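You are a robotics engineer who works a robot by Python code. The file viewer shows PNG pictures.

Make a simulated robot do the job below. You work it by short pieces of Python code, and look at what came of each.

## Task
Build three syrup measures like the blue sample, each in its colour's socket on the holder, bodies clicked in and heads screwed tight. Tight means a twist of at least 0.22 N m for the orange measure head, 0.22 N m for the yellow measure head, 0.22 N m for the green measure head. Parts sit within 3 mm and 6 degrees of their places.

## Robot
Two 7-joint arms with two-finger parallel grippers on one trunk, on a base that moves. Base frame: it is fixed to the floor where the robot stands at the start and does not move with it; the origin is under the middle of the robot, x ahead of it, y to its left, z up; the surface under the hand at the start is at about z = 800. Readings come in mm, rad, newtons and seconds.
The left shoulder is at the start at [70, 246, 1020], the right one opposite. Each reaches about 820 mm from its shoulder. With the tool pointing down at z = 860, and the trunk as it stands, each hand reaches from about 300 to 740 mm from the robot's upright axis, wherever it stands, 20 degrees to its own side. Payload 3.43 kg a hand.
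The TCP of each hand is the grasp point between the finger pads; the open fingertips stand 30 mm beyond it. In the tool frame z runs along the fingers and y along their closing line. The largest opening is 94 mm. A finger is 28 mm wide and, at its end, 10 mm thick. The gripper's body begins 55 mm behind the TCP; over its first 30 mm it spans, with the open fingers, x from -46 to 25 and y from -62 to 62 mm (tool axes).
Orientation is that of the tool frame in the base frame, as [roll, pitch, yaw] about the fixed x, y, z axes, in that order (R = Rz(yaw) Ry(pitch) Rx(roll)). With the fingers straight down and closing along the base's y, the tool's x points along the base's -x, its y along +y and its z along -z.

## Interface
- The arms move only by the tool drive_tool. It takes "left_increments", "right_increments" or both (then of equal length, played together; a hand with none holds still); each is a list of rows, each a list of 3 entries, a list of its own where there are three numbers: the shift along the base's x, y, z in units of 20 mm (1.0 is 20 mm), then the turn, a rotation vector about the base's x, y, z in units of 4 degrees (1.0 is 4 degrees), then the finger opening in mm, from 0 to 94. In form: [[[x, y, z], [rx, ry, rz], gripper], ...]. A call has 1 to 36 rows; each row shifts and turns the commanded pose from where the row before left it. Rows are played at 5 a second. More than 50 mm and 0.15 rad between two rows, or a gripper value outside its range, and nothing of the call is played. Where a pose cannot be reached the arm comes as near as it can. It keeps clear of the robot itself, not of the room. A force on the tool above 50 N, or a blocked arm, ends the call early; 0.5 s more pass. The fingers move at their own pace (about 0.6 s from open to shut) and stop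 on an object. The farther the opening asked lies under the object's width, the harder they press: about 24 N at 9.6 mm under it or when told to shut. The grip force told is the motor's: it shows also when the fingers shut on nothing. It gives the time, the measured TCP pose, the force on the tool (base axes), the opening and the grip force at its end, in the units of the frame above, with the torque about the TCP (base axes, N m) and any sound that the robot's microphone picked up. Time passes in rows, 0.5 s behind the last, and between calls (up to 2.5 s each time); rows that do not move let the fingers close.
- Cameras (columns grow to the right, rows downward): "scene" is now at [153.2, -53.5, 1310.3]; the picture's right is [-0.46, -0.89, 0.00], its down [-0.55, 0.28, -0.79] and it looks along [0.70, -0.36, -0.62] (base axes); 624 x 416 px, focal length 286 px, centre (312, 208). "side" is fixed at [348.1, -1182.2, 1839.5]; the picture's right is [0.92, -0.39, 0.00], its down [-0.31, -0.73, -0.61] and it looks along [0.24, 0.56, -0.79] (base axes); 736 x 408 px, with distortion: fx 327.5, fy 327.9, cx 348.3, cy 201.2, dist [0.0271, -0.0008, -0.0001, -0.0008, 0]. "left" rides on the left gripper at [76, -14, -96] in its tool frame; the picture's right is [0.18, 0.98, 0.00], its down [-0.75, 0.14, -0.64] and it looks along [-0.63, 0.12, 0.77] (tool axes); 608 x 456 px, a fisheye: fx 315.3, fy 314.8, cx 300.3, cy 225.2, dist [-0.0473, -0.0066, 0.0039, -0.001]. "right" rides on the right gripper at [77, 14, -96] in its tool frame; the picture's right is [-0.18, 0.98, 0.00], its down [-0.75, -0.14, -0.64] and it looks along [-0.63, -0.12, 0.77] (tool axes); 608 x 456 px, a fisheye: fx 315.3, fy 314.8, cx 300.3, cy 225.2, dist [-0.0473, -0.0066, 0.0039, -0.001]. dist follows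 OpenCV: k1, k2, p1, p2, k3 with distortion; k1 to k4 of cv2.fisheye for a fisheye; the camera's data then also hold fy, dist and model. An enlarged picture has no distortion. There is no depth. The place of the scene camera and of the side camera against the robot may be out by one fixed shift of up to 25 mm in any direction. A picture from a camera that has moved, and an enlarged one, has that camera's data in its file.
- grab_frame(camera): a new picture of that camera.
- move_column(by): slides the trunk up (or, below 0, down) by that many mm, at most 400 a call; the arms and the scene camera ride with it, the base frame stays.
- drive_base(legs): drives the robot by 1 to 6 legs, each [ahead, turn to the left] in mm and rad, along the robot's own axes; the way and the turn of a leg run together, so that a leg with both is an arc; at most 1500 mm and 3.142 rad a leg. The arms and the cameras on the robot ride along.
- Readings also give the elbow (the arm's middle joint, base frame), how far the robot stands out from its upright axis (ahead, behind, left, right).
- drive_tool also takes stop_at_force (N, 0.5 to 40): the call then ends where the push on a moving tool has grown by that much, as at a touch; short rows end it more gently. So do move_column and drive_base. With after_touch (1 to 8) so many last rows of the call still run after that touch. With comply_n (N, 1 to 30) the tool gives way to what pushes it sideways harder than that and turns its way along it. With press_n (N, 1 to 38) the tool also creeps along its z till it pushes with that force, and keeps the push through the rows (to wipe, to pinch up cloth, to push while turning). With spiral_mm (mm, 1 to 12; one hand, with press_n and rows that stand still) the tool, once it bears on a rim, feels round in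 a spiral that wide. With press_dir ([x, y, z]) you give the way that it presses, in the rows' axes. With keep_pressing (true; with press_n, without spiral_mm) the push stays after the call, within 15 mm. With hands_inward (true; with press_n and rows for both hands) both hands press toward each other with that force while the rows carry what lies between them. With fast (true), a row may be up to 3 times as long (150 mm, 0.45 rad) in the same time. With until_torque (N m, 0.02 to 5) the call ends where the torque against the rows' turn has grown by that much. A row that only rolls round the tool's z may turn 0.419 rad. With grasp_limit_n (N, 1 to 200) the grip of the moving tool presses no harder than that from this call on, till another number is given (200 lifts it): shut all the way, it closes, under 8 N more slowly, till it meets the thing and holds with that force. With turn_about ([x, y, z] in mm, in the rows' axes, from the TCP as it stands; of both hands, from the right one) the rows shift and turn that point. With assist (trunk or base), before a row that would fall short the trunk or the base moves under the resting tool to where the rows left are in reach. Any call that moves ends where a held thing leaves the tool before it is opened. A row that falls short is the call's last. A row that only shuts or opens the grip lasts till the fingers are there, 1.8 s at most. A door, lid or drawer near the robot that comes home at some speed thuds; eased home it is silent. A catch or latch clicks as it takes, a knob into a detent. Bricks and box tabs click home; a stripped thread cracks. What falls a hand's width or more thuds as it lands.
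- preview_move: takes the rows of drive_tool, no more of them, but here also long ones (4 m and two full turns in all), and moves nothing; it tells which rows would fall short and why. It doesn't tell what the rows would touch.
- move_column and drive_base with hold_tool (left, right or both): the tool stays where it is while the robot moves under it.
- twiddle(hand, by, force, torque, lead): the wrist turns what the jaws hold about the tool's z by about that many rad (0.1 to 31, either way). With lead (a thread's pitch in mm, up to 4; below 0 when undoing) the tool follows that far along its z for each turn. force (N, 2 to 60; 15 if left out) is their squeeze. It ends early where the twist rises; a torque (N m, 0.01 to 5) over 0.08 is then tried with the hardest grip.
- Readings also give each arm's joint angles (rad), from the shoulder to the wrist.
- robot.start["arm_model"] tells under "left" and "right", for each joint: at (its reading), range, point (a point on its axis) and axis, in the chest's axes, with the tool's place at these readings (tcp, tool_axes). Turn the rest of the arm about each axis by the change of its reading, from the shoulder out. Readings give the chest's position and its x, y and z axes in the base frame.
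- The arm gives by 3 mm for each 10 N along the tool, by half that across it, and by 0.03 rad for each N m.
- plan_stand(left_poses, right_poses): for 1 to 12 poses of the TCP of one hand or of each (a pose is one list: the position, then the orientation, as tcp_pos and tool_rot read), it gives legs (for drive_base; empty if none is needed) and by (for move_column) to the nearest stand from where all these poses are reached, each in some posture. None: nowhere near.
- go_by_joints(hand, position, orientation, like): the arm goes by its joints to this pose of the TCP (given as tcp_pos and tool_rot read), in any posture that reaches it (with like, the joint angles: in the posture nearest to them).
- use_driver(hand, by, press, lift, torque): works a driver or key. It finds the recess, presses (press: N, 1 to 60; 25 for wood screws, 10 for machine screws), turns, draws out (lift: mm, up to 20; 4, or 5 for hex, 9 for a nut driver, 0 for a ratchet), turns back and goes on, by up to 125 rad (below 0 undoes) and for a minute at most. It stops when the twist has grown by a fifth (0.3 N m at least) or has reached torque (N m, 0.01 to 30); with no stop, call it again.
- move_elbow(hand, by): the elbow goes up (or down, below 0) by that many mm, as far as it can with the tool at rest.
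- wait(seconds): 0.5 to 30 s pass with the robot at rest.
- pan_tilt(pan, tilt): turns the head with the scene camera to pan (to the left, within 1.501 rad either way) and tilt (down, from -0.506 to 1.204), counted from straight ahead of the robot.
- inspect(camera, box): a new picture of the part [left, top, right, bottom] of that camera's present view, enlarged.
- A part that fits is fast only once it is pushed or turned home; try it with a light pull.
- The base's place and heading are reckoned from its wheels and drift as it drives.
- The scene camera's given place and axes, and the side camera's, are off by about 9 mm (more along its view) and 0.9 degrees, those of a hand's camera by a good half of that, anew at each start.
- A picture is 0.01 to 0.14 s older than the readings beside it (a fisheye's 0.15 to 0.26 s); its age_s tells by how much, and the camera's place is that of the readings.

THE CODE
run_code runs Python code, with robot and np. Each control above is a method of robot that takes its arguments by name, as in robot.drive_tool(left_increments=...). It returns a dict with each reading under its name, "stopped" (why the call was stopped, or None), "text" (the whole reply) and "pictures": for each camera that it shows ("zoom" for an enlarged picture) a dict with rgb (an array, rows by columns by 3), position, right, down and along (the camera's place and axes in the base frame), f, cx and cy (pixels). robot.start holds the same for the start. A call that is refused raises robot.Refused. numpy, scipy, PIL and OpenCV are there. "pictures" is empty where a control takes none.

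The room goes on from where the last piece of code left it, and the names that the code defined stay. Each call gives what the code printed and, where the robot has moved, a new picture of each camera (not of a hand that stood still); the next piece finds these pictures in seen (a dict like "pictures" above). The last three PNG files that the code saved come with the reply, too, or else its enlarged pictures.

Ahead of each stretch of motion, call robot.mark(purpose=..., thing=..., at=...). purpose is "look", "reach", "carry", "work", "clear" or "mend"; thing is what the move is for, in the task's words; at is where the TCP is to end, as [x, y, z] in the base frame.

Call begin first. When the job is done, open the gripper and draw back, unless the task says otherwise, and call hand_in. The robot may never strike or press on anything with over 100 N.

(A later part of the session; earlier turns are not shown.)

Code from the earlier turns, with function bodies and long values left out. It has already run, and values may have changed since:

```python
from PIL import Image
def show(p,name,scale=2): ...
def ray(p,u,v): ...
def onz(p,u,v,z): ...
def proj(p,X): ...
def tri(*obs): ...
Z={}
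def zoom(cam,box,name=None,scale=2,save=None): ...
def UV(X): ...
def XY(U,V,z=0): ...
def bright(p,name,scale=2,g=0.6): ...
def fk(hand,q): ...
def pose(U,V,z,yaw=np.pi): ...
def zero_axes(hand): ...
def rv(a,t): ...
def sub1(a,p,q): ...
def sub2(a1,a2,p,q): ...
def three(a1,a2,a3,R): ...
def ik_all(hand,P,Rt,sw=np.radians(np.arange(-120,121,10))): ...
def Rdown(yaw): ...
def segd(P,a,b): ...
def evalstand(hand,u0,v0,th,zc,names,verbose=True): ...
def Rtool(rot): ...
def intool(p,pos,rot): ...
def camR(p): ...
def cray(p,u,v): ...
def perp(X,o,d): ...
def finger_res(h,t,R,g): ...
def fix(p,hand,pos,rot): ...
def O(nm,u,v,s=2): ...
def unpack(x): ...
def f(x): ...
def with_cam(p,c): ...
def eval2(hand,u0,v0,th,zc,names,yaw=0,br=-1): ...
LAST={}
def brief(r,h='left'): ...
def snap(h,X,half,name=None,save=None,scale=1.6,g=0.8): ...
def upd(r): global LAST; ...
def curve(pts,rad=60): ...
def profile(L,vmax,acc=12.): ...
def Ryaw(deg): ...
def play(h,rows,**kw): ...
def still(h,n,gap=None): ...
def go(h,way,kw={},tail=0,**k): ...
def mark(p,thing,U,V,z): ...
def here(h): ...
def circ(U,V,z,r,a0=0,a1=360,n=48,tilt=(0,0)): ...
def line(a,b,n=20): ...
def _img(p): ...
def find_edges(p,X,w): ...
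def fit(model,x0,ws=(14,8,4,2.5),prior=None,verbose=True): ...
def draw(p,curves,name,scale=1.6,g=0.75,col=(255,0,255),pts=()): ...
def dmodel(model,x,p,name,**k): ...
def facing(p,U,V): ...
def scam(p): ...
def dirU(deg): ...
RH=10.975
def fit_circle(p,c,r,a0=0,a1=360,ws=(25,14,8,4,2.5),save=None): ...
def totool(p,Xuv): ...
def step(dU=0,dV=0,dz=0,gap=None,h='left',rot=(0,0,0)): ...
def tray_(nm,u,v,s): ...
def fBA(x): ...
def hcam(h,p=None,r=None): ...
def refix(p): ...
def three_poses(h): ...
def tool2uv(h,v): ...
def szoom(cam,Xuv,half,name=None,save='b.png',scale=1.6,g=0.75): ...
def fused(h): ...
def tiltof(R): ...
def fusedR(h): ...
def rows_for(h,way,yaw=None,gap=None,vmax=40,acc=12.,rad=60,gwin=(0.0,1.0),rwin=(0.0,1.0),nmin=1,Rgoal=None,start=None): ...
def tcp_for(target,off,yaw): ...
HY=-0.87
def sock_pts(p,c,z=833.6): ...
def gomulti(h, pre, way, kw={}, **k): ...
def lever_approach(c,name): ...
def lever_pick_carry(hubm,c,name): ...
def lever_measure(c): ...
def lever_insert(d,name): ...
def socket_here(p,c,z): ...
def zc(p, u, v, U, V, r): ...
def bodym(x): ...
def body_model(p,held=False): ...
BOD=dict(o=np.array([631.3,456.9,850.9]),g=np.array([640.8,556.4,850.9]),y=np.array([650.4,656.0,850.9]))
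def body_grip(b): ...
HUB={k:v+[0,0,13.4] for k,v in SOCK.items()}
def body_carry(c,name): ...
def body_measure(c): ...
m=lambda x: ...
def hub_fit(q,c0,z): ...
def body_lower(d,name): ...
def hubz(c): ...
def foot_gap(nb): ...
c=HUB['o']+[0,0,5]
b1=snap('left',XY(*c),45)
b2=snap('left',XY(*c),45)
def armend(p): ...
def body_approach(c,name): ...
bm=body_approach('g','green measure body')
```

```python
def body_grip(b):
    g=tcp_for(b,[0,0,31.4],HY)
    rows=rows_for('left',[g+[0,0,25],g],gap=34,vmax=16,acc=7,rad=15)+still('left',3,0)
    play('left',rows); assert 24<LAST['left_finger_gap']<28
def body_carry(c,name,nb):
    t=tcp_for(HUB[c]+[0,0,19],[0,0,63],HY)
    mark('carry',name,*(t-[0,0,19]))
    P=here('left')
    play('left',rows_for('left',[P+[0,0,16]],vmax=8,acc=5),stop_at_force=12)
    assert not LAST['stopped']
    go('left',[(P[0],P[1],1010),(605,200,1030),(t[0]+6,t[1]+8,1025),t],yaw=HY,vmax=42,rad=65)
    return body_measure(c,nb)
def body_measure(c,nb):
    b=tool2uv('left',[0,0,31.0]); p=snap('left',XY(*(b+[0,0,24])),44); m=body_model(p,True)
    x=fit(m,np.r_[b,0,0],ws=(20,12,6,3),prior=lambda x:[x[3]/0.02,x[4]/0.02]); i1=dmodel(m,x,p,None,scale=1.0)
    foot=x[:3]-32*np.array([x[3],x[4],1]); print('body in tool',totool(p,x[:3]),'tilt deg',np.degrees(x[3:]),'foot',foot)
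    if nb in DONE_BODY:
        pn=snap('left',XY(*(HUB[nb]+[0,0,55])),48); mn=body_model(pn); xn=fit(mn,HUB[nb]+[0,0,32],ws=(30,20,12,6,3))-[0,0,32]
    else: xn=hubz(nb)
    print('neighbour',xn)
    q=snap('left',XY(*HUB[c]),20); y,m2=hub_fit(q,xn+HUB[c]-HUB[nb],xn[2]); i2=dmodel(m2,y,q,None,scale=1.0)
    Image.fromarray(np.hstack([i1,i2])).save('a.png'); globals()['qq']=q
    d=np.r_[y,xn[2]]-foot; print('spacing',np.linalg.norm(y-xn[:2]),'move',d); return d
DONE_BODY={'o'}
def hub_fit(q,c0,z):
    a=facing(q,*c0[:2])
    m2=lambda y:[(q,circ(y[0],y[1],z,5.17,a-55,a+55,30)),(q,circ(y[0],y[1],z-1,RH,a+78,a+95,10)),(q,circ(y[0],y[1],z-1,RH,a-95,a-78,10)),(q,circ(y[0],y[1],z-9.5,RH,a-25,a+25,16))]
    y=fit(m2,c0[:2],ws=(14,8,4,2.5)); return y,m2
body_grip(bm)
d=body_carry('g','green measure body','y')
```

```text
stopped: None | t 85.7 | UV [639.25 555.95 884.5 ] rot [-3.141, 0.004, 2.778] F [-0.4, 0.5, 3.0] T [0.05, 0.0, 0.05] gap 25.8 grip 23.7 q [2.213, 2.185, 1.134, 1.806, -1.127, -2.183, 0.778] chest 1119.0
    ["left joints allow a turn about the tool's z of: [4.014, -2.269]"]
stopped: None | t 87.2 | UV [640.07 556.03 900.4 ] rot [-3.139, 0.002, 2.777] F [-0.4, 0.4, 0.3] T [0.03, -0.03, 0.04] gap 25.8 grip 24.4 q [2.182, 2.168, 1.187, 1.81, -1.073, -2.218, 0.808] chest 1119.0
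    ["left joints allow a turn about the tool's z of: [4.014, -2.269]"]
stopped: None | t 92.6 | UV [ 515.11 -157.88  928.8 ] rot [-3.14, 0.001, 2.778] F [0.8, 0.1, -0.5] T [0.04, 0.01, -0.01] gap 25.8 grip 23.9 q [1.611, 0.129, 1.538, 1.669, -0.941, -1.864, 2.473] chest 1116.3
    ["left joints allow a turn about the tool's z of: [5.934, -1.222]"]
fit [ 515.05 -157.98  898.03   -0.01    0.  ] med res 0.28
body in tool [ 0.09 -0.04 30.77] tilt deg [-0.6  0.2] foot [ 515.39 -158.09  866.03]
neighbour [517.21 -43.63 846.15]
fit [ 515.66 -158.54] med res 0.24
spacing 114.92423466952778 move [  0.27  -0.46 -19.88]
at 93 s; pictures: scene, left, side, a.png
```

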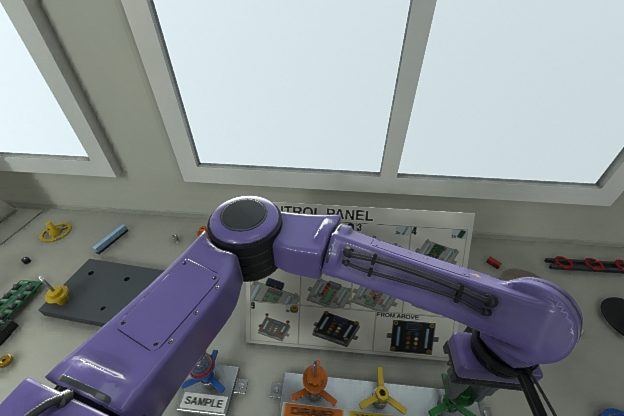

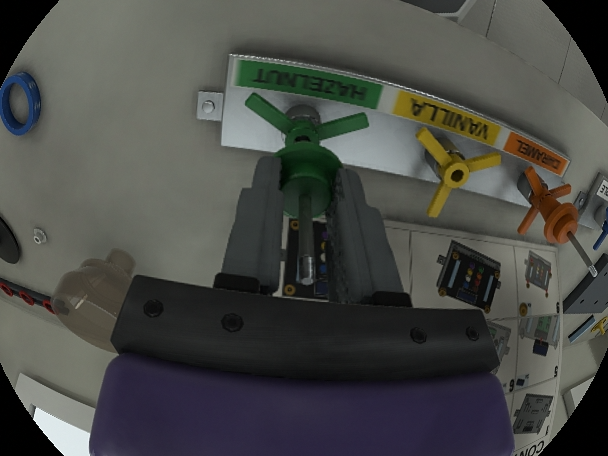

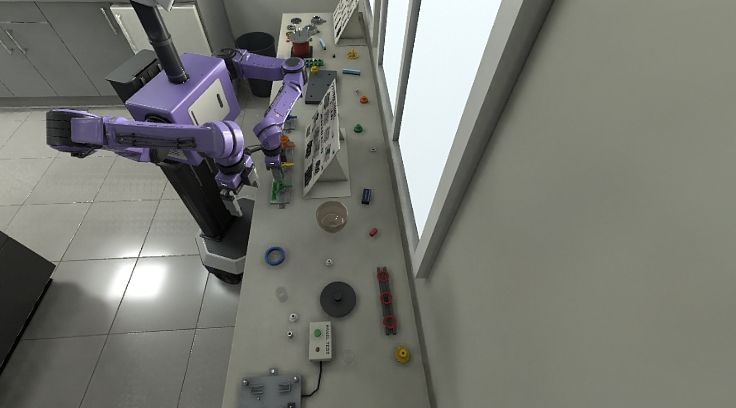

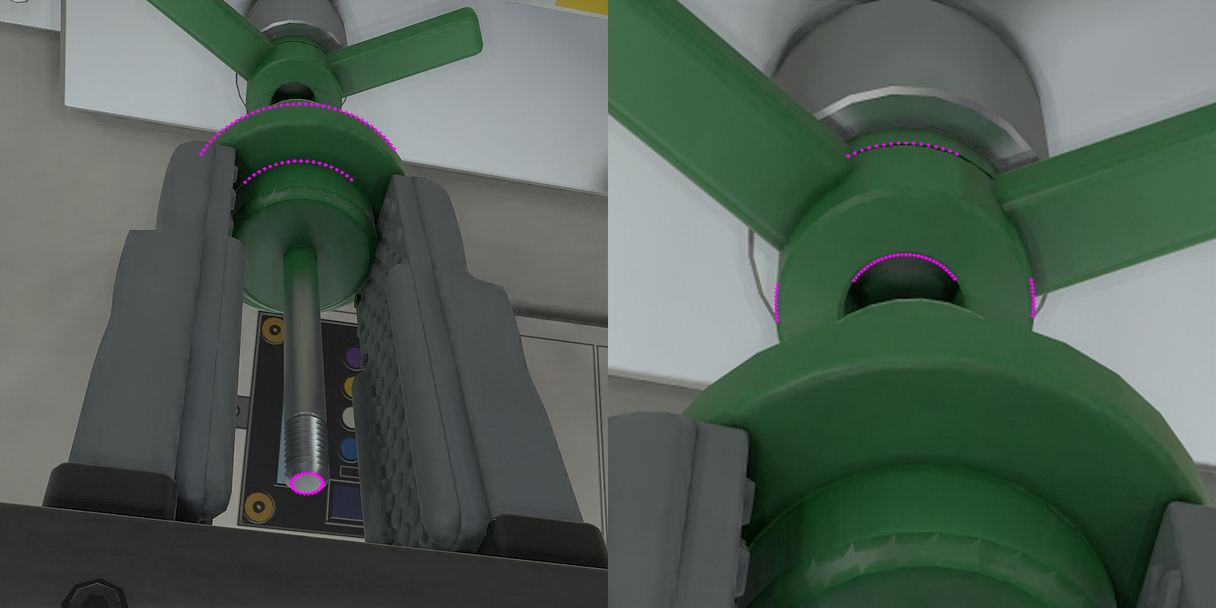

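```python
def body_press(d,name):
    mark('work',name,*(here('left')+d))
    n=int(np.ceil((-d[2]-8+6)/1.8))
    rows=[step(d[0]*0.6,d[1]*0.6,-2),step(d[0]*0.4,d[1]*0.4,-3),step(0,0,-3)]+[step(0,0,-1.8)]*n
    z0=here('left')[2]
    r=play('left',rows,stop_at_force=13); print('went',here('left')[2]-z0); return r
r=body_press(np.array([0.4,-0.45,-19.9]),'click the green measure body into its lever')
foot_gap('y')
s1=szoom('side',HUB['g']+[0,0,10],40,save=None)
if 'snap' in r['text']:
    mark('work','light pull on the green measure body',*(here('left')+[0,0,3.5]))
    play('left',[step(0,0,1.5),step(0,0,2)],stop_at_force=6)
    foot_gap('y')
s2=szoom('side',HUB['g']+[0,0,10],40,save=None)
Image.fromarray(np.hstack([draw(s1,[],None,1.1),draw(s2,[],None,1.1)])).save('a.png')
```

```text
stopped: stopped in row 12 (left hand): the force on the tool changed by as much as was asked; the commanded pose now lies on the row's line, as far along as the tool got | t 95.5 | UV [ 516.56 -157.47  911.6 ] rot [3.141, -0.001, 2.779] F [-0.1, -0.2, 1.4] T [0.0, 0.02, -0.03] gap 25.8 grip 23.9 q [1.583, 0.126, 1.522, 1.663, -0.979, -1.843, 2.461] chest 1115.7
heard snap
    ["left joints allow a turn about the tool's z of: [5.934, -1.222]", 'heard: snap', "stopped in row 12 (left hand): the force on the tool changed by as much as was asked; the commanded pose now lies on the row's line, as far along as the tool got"]
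went -17.199999999999932
body in tool [ 0.03 -0.05 31.04] tilt [-0.23  0.07] flange above hub top 33.152545025448035
stopped: None | t 96.3 | UV [ 515.97 -158.21  913.5 ] rot [3.141, -0.001, 2.779] F [-0.9, 0.0, -1.2] T [0.04, 0.03, 0.02] gap 25.8 grip 23.9 q [1.59, 0.126, 1.524, 1.663, -0.972, -1.845, 2.463] chest 1115.8
    ["left joints allow a turn about the tool's z of: [5.934, -1.222]"]
body in tool [ 0.02 -0.05 31.05] tilt [-0.23  0.07] flange above hub top 34.614030795127064
at 96 s; pictures: scene, left, side, a.png
```

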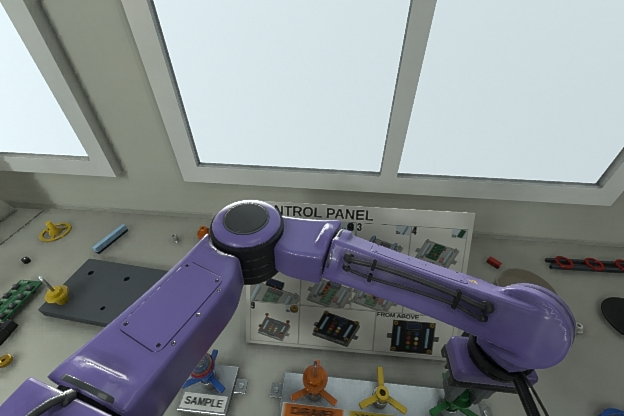

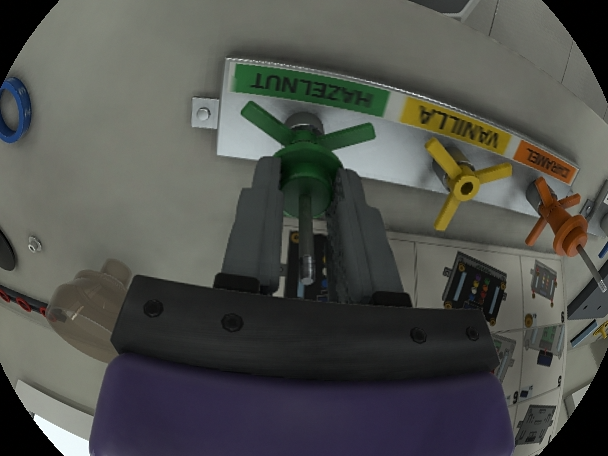

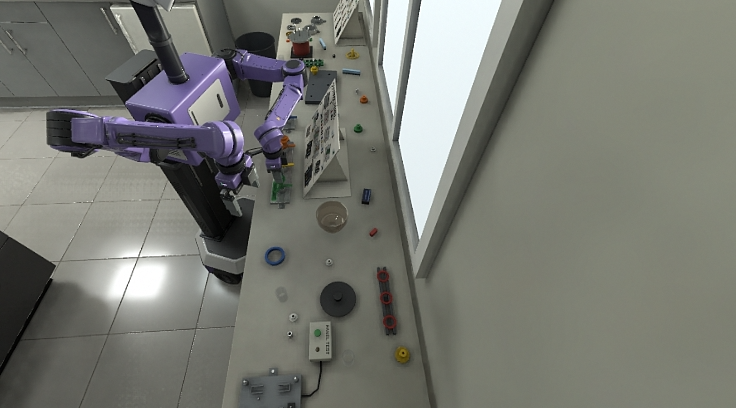

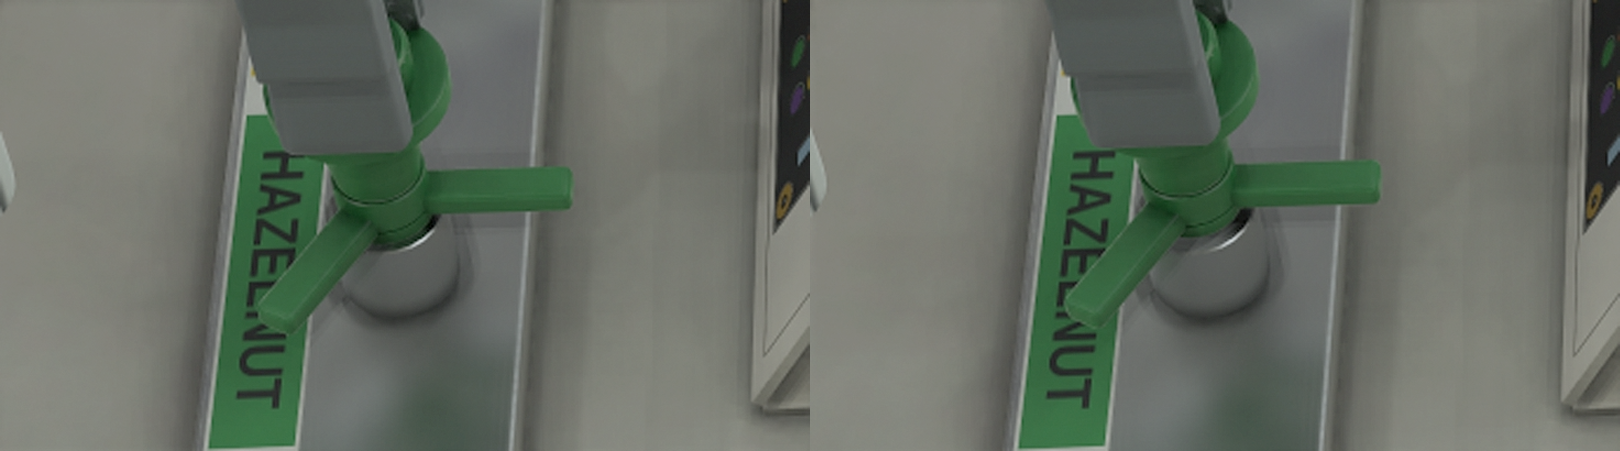

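```python
DONE_BODY.add('g')
mark('clear','green measure body',*(here('left')+[0,0,70]))
play('left',[step(0,0,-1.8),step(0,0,-1.6)]+still('left',1)+still('left',1,40))
foot_gap('y')
bm=body_approach('y','yellow measure body')
```

```text
stopped: None | t 97.4 | UV [ 516.58 -157.25  912.3 ] rot [3.141, -0.001, 2.779] F [-0.8, 1.0, -0.3] T [0.0, 0.0, -0.04] gap 40.7 grip 0.2 q [1.587, 0.124, 1.518, 1.662, -0.979, -1.84, 2.461] chest 1115.8
    ["left joints allow a turn about the tool's z of: [5.934, -1.222]"]
body in tool [ 5.93 -1.2  16.14] tilt [-12.28  -2.72] flange above hub top 47.97456135019138
stopped: None | t 103.0 | UV [649.3  654.56 933.5 ] rot [3.138, -0.001, 2.786] F [-0.5, 0.2, 0.8] T [0.0, 0.02, -0.02] gap 41.9 grip 0.1 q [2.19, 2.039, 1.302, 1.428, -1.052, -2.292, 0.572] chest 1119.5
    ["left joints allow a turn about the tool's z of: [3.84, -2.618]"]
fit [648.99 654.44 852.  ] med res 0.19
[648.99 654.44 852.  ] [ 341.31  547.96 1053.9 ]
at 103 s; pictures: scene, left, side, a.png
```

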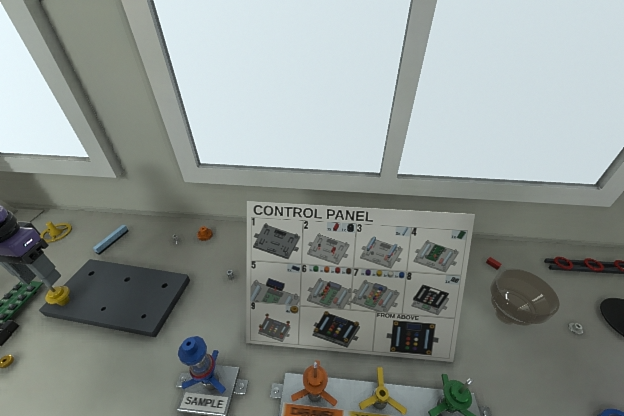

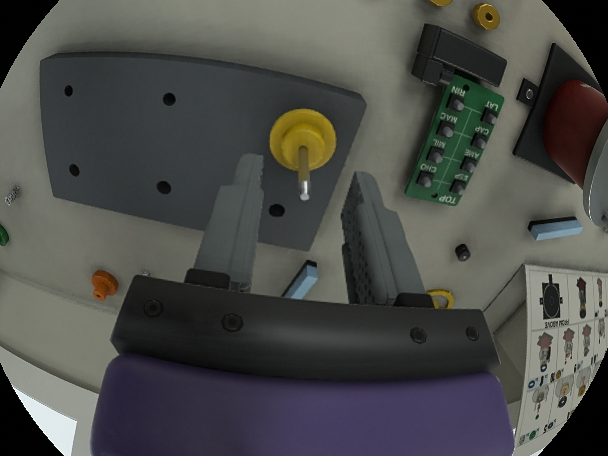

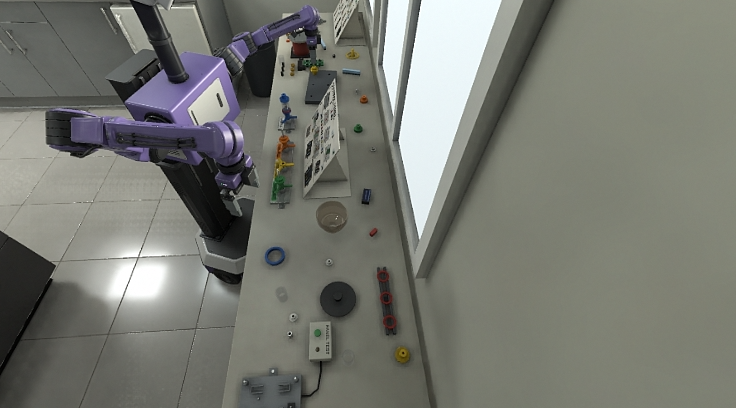

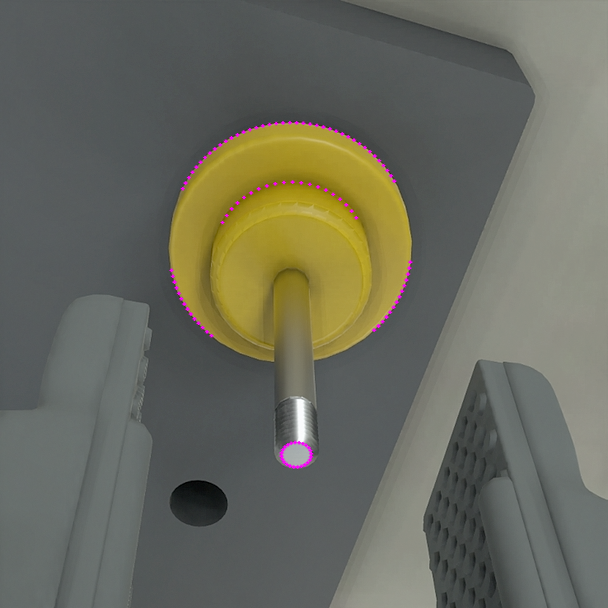

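```python
szoom('side',HUB['y']+[0,-20,30],125,save='a.png',scale=1.6);
p=zoom('scene',[290,345,490,416]); bright(p,'b.png',1.8,0.8)
```

```text
at 103 s; pictures: a.png, b.png
```

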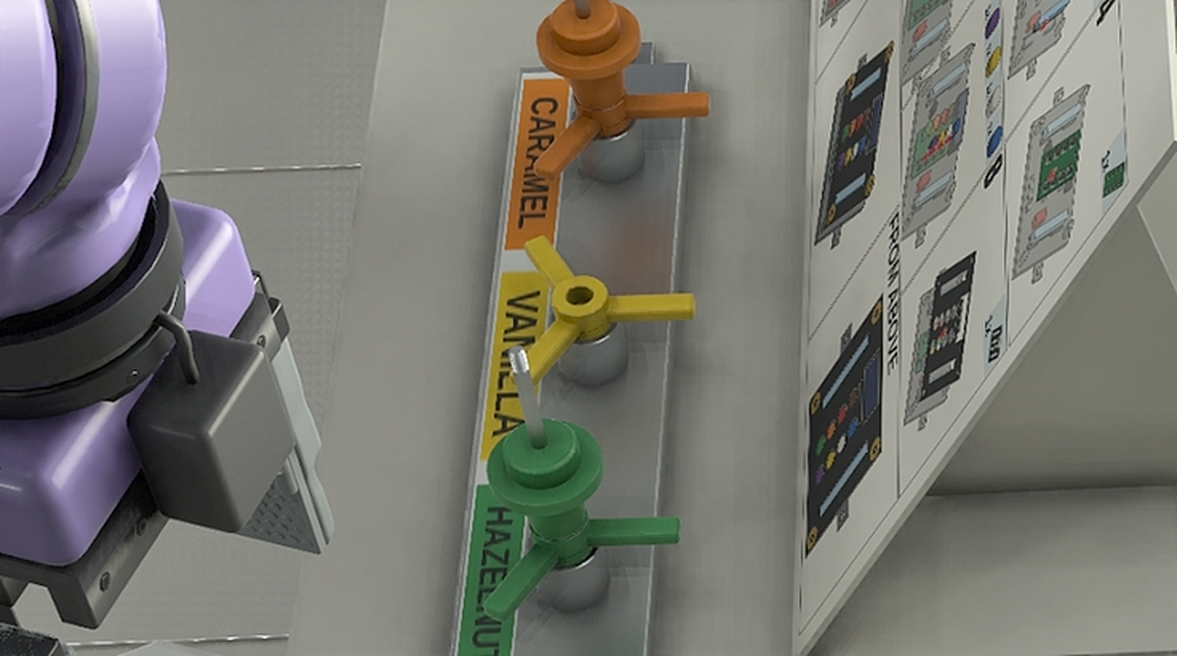

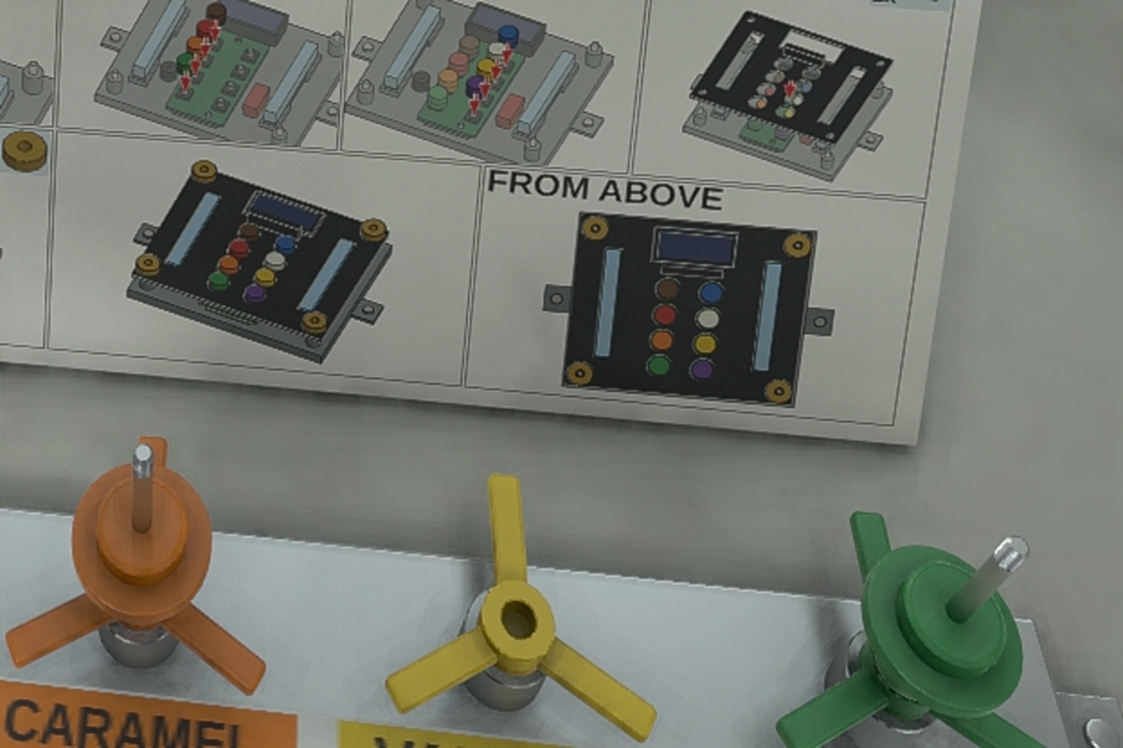

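```python
body_grip(bm)
d=body_carry('y','yellow measure body','o')
pn=snap('left',XY(*(HUB['g']+[0,0,55])),48); mn=body_model(pn); xg=fit(mn,HUB['g']+[0,0,32],ws=(30,20,12,6,3)); dmodel(mn,xg,pn,'b.png',scale=1.0)
```

```text
stopped: None | t 105.5 | UV [649.29 655.19 884.4 ] rot [3.138, -0.003, 2.786] F [-0.4, 0.3, -0.1] T [0.02, -0.01, -0.01] gap 25.8 grip 23.9 q [2.225, 2.075, 1.169, 1.421, -1.178, -2.114, 0.459] chest 1119.5
    ["left joints allow a turn about the tool's z of: [3.665, -2.618]"]
stopped: None | t 106.8 | UV [649.92 655.2  901.2 ] rot [3.138, -0.003, 2.786] F [0.3, -0.3, -0.4] T [0.0, 0.02, 0.0] gap 25.8 grip 24.0 q [2.199, 2.065, 1.22, 1.429, -1.136, -2.162, 0.49] chest 1119.5
    ["left joints allow a turn about the tool's z of: [3.665, -2.618]"]
stopped: None | t 112.1 | UV [517.77 -43.33 929.3 ] rot [-3.137, -0.002, 2.785] F [-0.6, 1.0, -0.8] T [0.02, -0.02, 0.02] gap 25.8 grip 23.6 q [1.546, 0.517, 1.606, 2.1, -0.944, -1.946, 2.564] chest 1113.9
    ["left joints allow a turn about the tool's z of: [6.109, -1.92]"]
fit [517.57 -43.55 898.57  -0.02   0.01] med res 0.37
body in tool [ 0.13 -0.09 30.73] tilt deg [-0.92  0.39] foot [518.09 -43.77 866.57]
fit [521.55  75.04 876.02] med res 0.81
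neighbour [521.55  75.04 844.02]
fit [519.42 -41.48] med res 0.62
spacing 116.54183674759693 move [  1.33   2.3  -22.55]
fit [ 518.05 -159.47  876.42] med res 0.78
at 112 s; pictures: scene, left, side, a.png, b.png
```

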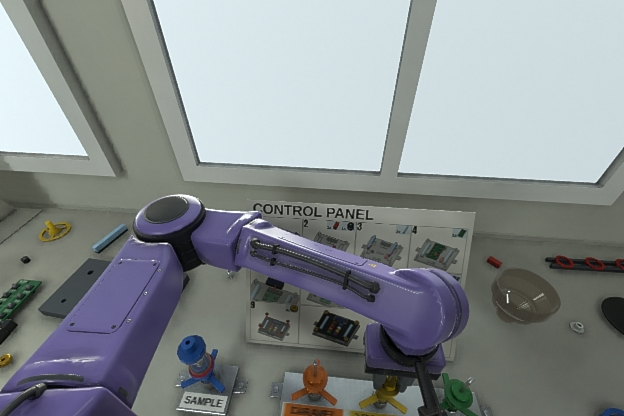

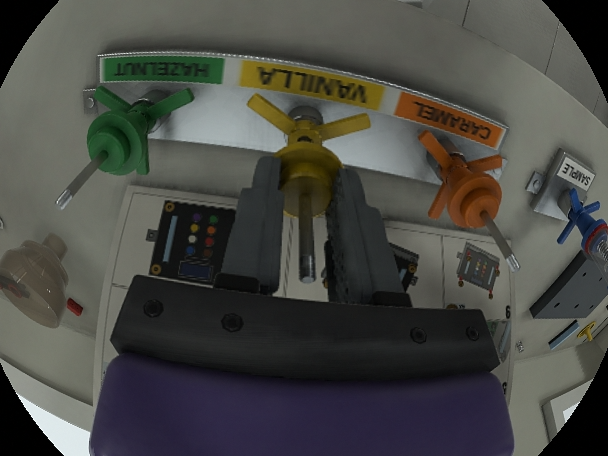

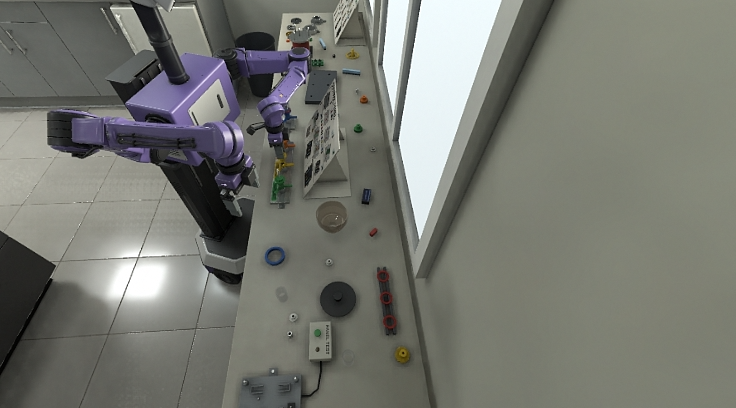

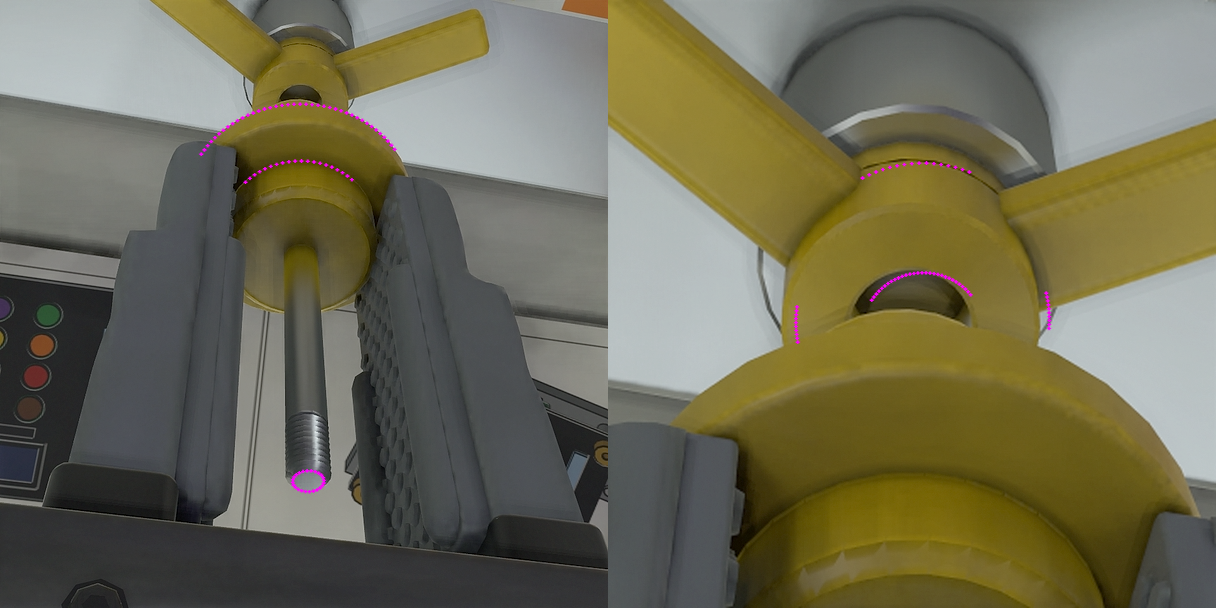

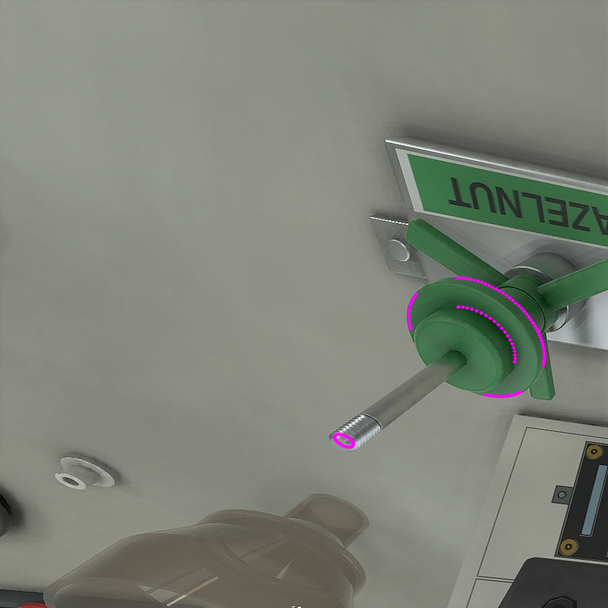

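```python
a=facing(qq,*HUB['y'][:2])
def m3(y):
    z=y[2]
    return [(qq,circ(y[0],y[1],z,5.17,a-55,a+55,30)),(qq,circ(y[0],y[1],z-1,RH,a+72,a+92,14)),(qq,circ(y[0],y[1],z-1,RH,a-100,a-85,12)),(qq,circ(y[0],y[1],z-9.5,RH,a-25,a+25,16)),
            (qq,circ(y[0]+y[3],y[1]+y[4],z-13.8,13.92,a-45,a+35,30)),(qq,circ(y[0]+y[3],y[1]+y[4],z-13.8,13.92,a+70,a+90,10))]
y=fit(m3,[517.6,-42.6,847,0,0],ws=(10,6,4,2.5),prior=lambda y:[y[3]/0.1,y[4]/0.1]); dmodel(m3,y,qq,'a.png',scale=1.4)
print(y[:3]-np.array([518.0,-43.77,866.57]))
```

```text
fit [517.87 -42.85 847.62  -0.17   0.33] med res 0.22
[ -0.13   0.92 -18.95]
at 112 s; pictures: a.png
```

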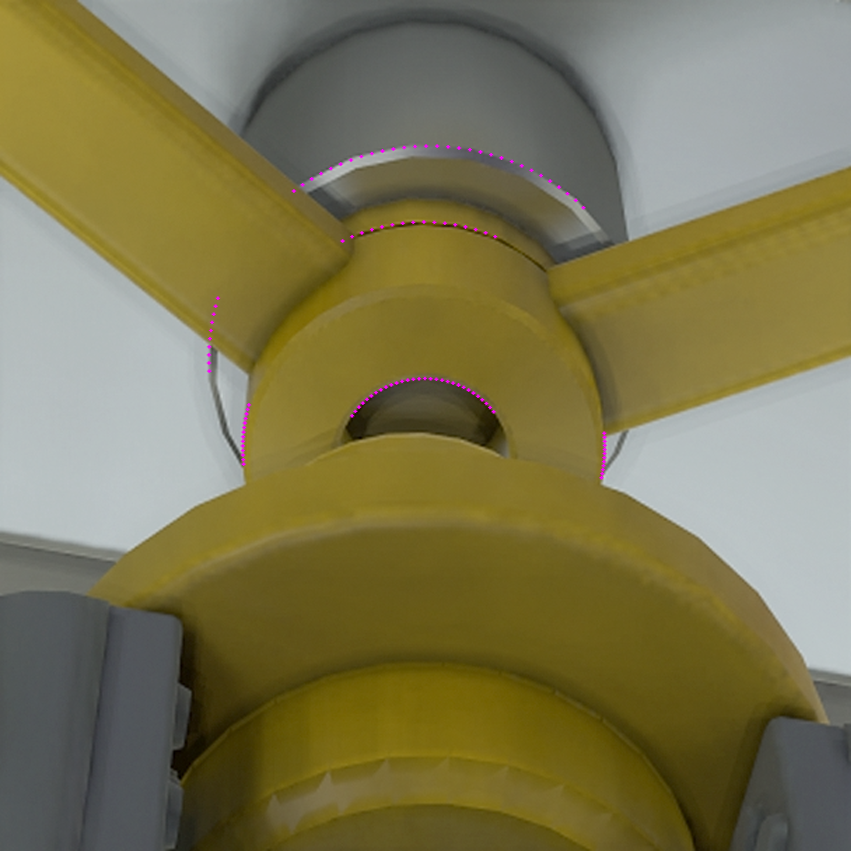

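```python
r=body_press(np.array([0.05,0.9,-19.0]),'click the yellow measure body into its lever')
s1=szoom('side',HUB['y']+[0,0,10],40,save=None)
if 'snap' in r['text']:
    mark('work','light pull on the yellow measure body',*(here('left')+[0,0,3.5]))
    play('left',[step(0,0,1.5),step(0,0,2)],stop_at_force=6)
s2=szoom('side',HUB['y']+[0,0,10],40,save=None)
Image.fromarray(np.hstack([draw(s1,[],None,1.1),draw(s2,[],None,1.1)])).save('a.png')
```

```text
stopped: stopped in row 13 (left hand): the force on the tool changed by as much as was asked; the commanded pose now lies on the row's line, as far along as the tool got | t 115.2 | UV [517.32 -41.47 912.6 ] rot [-3.137, -0.003, 2.785] F [-0.1, -1.3, -0.1] T [-0.04, -0.02, 0.0] gap 25.8 grip 24.0 q [1.492, 0.52, 1.592, 2.098, -1.014, -1.929, 2.55] chest 1118.2
heard snap
    ["left joints allow a turn about the tool's z of: [6.109, -1.745]", 'heard: snap', "stopped in row 13 (left hand): the force on the tool changed by as much as was asked; the commanded pose now lies on the row's line, as far along as the tool got"]
went -16.699999999999932
stopped: None | t 116.1 | UV [516.36 -42.34 916.3 ] rot [-3.137, -0.002, 2.785] F [0.0, 0.1, -1.1] T [-0.02, 0.01, -0.02] gap 25.8 grip 23.8 q [1.503, 0.522, 1.592, 2.103, -1.005, -1.929, 2.553] chest 1118.4
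    ["left joints allow a turn about the tool's z of: [6.109, -1.92]"]
at 116 s; pictures: scene, left, side, a.png
```

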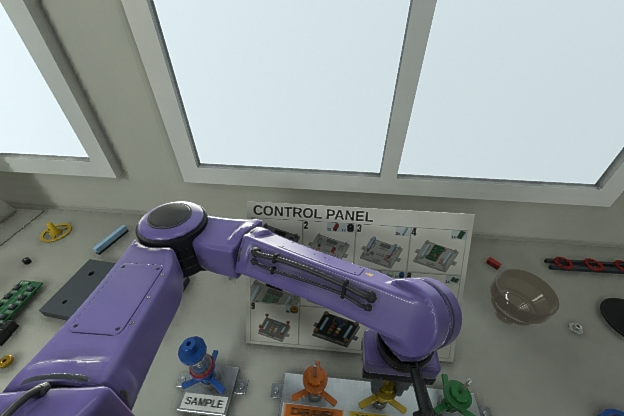

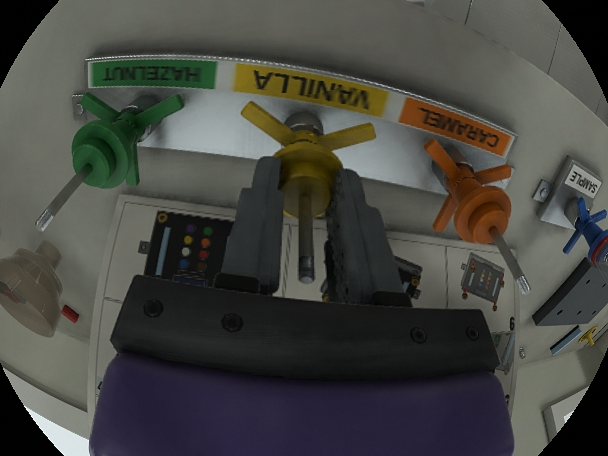

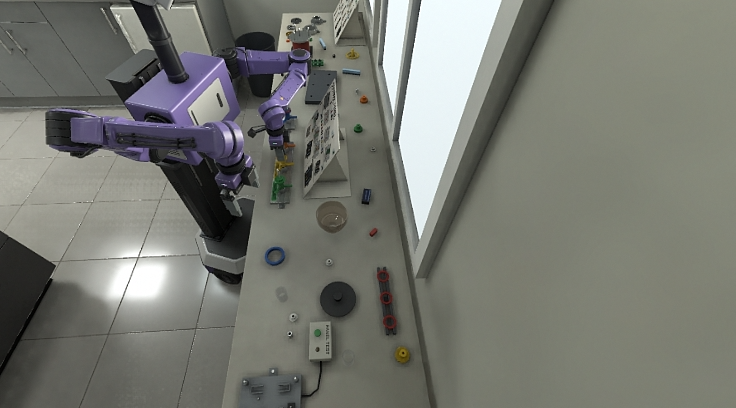

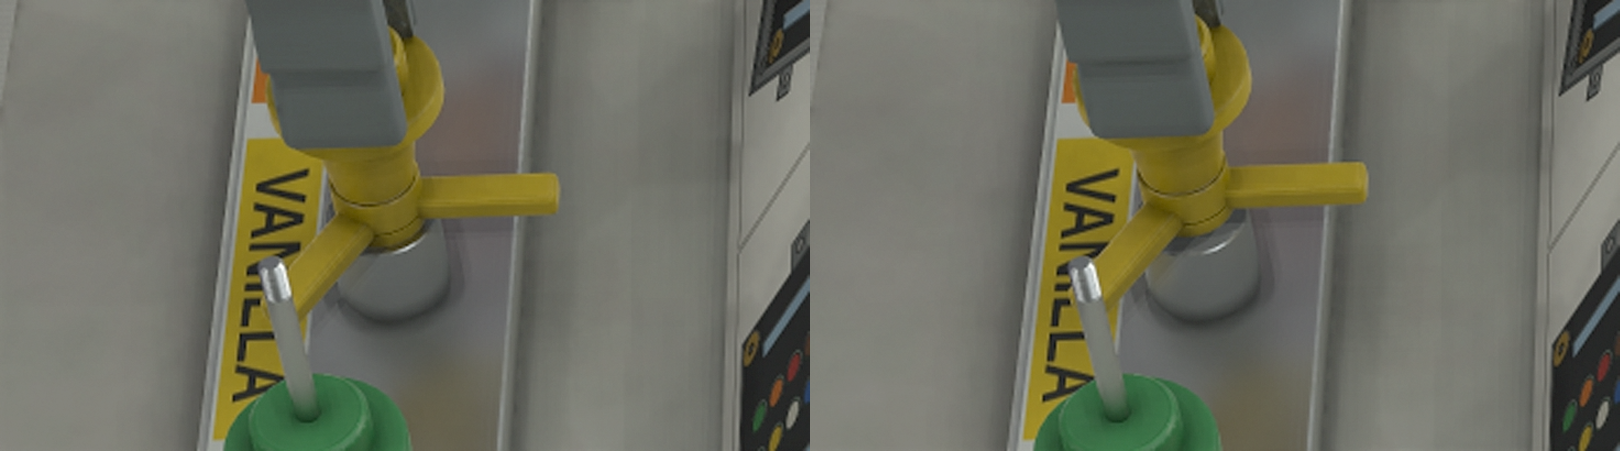

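```python
DONE_BODY.add('y')
sN=robot.grab_frame(camera='scene')['pictures']['scene']
p=zoom('scene',[195,190,275,300],'s3_sp'); bright(p,'a.png',1.6,0.8)
l=hcam('left',seen['left'])
q=snap('left',XY(757,308,810),40,None,'b.png',1.0)
print('card BL',UV(onz(l,497,228,803)))
print('card top-left from L1',UV(onz(Z['L1_full'],541,108,1063)),UV(onz(Z['L1_full'],97,172,1063)))
print('scene: card BL',UV(onz(sN,246.5,343,803)),'TL',UV(onz(sN,247,202,1063)),'sp3',UV(onz(sN,230.5,277,800)),'sp2',UV(onz(sN,176.5,242,800)),'so',UV(onz(sN,315,381,889)),'oh',UV(onz(sN,205,236,800)))
```

```text
card BL [576.65 173.52 803.  ]
card top-left from L1 [ 751.57  225.66 1063.  ] [ 749.79 -194.55 1063.  ]
scene: card BL [591.49 212.13 803.  ] TL [ 740.57  211.91 1063.  ] sp3 [753.79 297.8  800.  ] sp2 [859.07 490.12 800.  ] so [503.31  61.52 889.  ] oh [889.66 417.24 800.  ]
at 116 s; pictures: a.png, b.png
```

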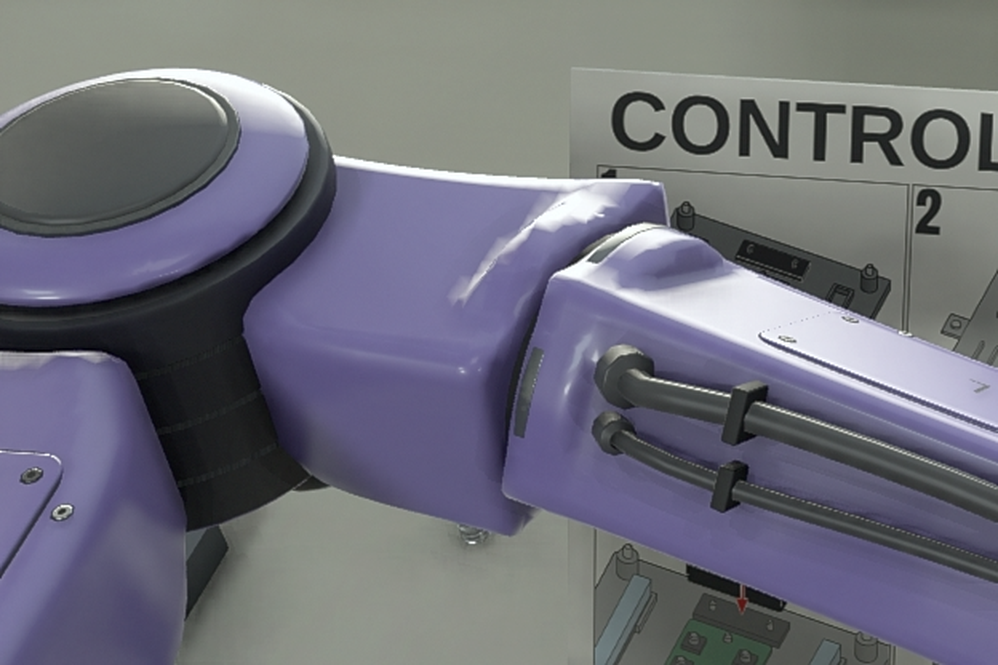

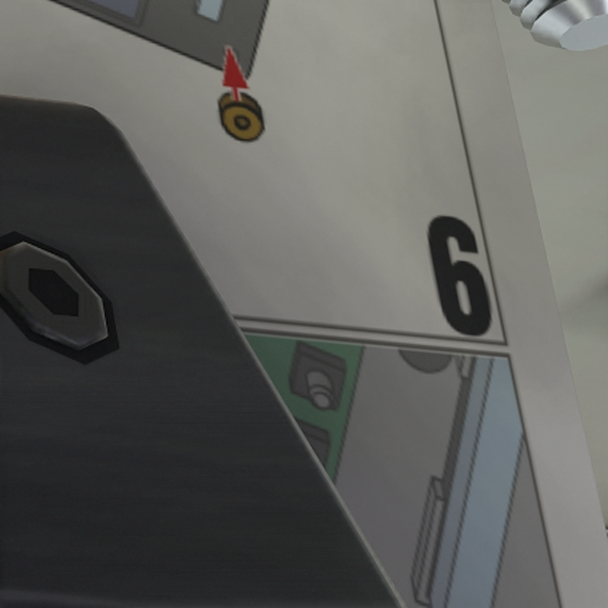

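```python
mark('clear','yellow measure body',*(here('left')+[0,0,70]))
play('left',[step(0,0,-2.0),step(0,0,-1.8)]+still('left',1)+still('left',1,40))
P=here('left')
mark('reach','spring by the card',765,309,840)
go('left',[(P[0],P[1],1025),(610,230,1030),(750,325,1030),(765,314,950),(765,311,885)],yaw=HY,gap=28,vmax=45,rad=45)
print(UV(LAST['left_elbow']))
snap('left',XY(765,309,812),22,'sp3_a','a.png');
```

```text
stopped: None | t 117.1 | UV [517.53 -42.67 911.9 ] rot [-3.137, -0.002, 2.785] F [0.2, -0.3, 0.1] T [0.01, 0.01, -0.04] gap 40.8 grip 0.0 q [1.497, 0.52, 1.587, 2.1, -1.016, -1.923, 2.548] chest 1118.4
    ["left joints allow a turn about the tool's z of: [6.109, -1.745]"]
stopped: None | t 121.5 | UV [764.78 312.15 884.4 ] rot [-3.14, -0.002, 2.787] F [0.3, 0.0, -0.2] T [0.0, 0.0, -0.01] gap 28.5 grip 0.0 q [1.415, 1.412, 1.621, 1.742, -1.058, -1.777, 1.229] chest 1118.1
    ["left joints allow a turn about the tool's z of: [4.189, -1.745]"]
[ 491.86  503.04 1105.7 ]
at 121 s; pictures: scene, left, side, a.png
```

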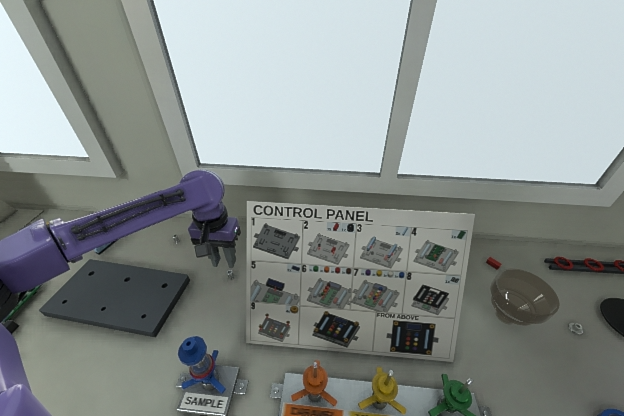

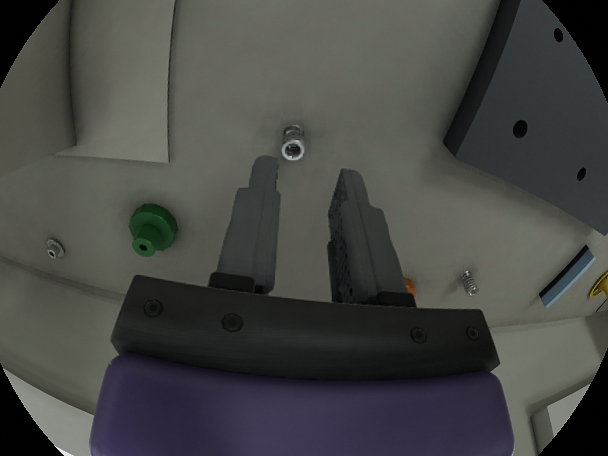

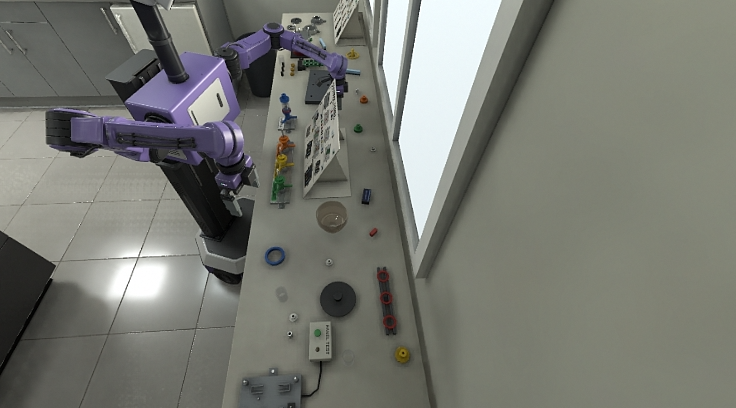

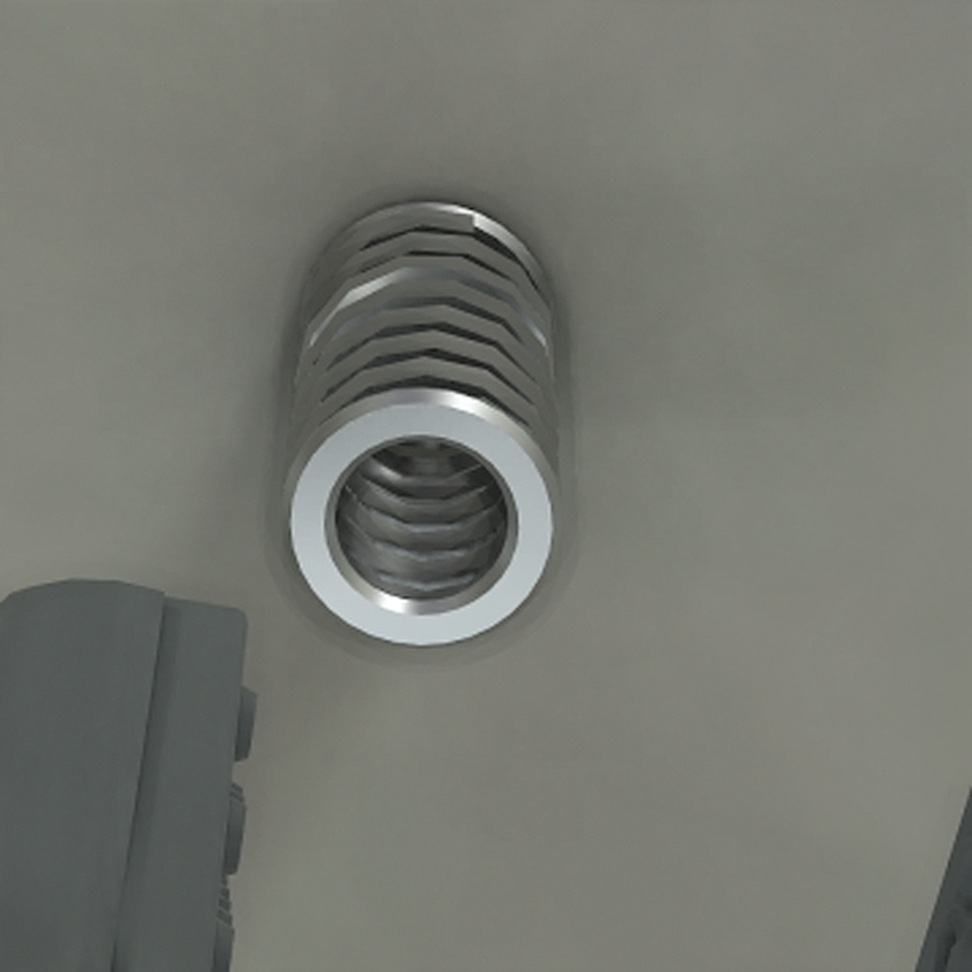

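```python
p=Z['sp3_a']
for h in (20,22,24):
    c=UV(onz(p,422/1.6,523/1.6,800+h)); ro=np.linalg.norm(onz(p,291/1.6,523/1.6,800+h)-onz(p,553/1.6,523/1.6,800+h))/2; ri=np.linalg.norm(onz(p,325/1.6,523/1.6,800+h)-onz(p,519/1.6,523/1.6,800+h))/2
    print(h,c,ro,ri,zc(p,425/1.6,202/1.6,c[0],c[1],ro+0.35))
def m(x):
    a=facing(p,x[0],x[1]); return [(p,circ(x[0],x[1],x[2],x[3])),(p,circ(x[0],x[1],x[2],x[4])),(p,circ(x[0],x[1],800.3,x[3]+0.35,a-55,a+55,24))]
c=UV(onz(p,422/1.6,523/1.6,822)); x=fit(m,[*c,5.6,4.2],ws=(6,4,2.5)); dmodel(m,x,p,'a.png',scale=1.0); SP3=x
l=hcam('left',seen['left'])
print('gh',UV(onz(l,145,246,826)),'p3',UV(onz(l,52,253,814)),'sp2',UV(onz(l,469,275,800)),'card foot corner',UV(onz(l,169,162,802)),UV(onz(l,176,0,802)))
snap('left',onz(l,152,232,812),40,'gh_a','b.png',1.4); snap('left',onz(l,54,249,806),22,'p3_a','c.png',1.0);
```

```text
20 [762.61 305.42 820.  ] 6.36796138803052 4.715208046152248 796.5058753856778
22 [761.64 305.3  822.  ] 6.289857553275058 4.657375435739976 798.8050181049398
24 [760.66 305.18 824.  ] 6.211753718519585 4.5995428253277035 801.1041607836019
fit [762.64 305.55 819.6    6.29   4.36] med res 0.71
gh [852.2 205.  826. ] p3 [902.95  70.9  814.  ] sp2 [868.32 501.49 800.  ] card foot corner [790.92 222.74 802.  ] [679.55 223.5  802.  ]
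at 121 s; pictures: a.png, b.png, c.png
```

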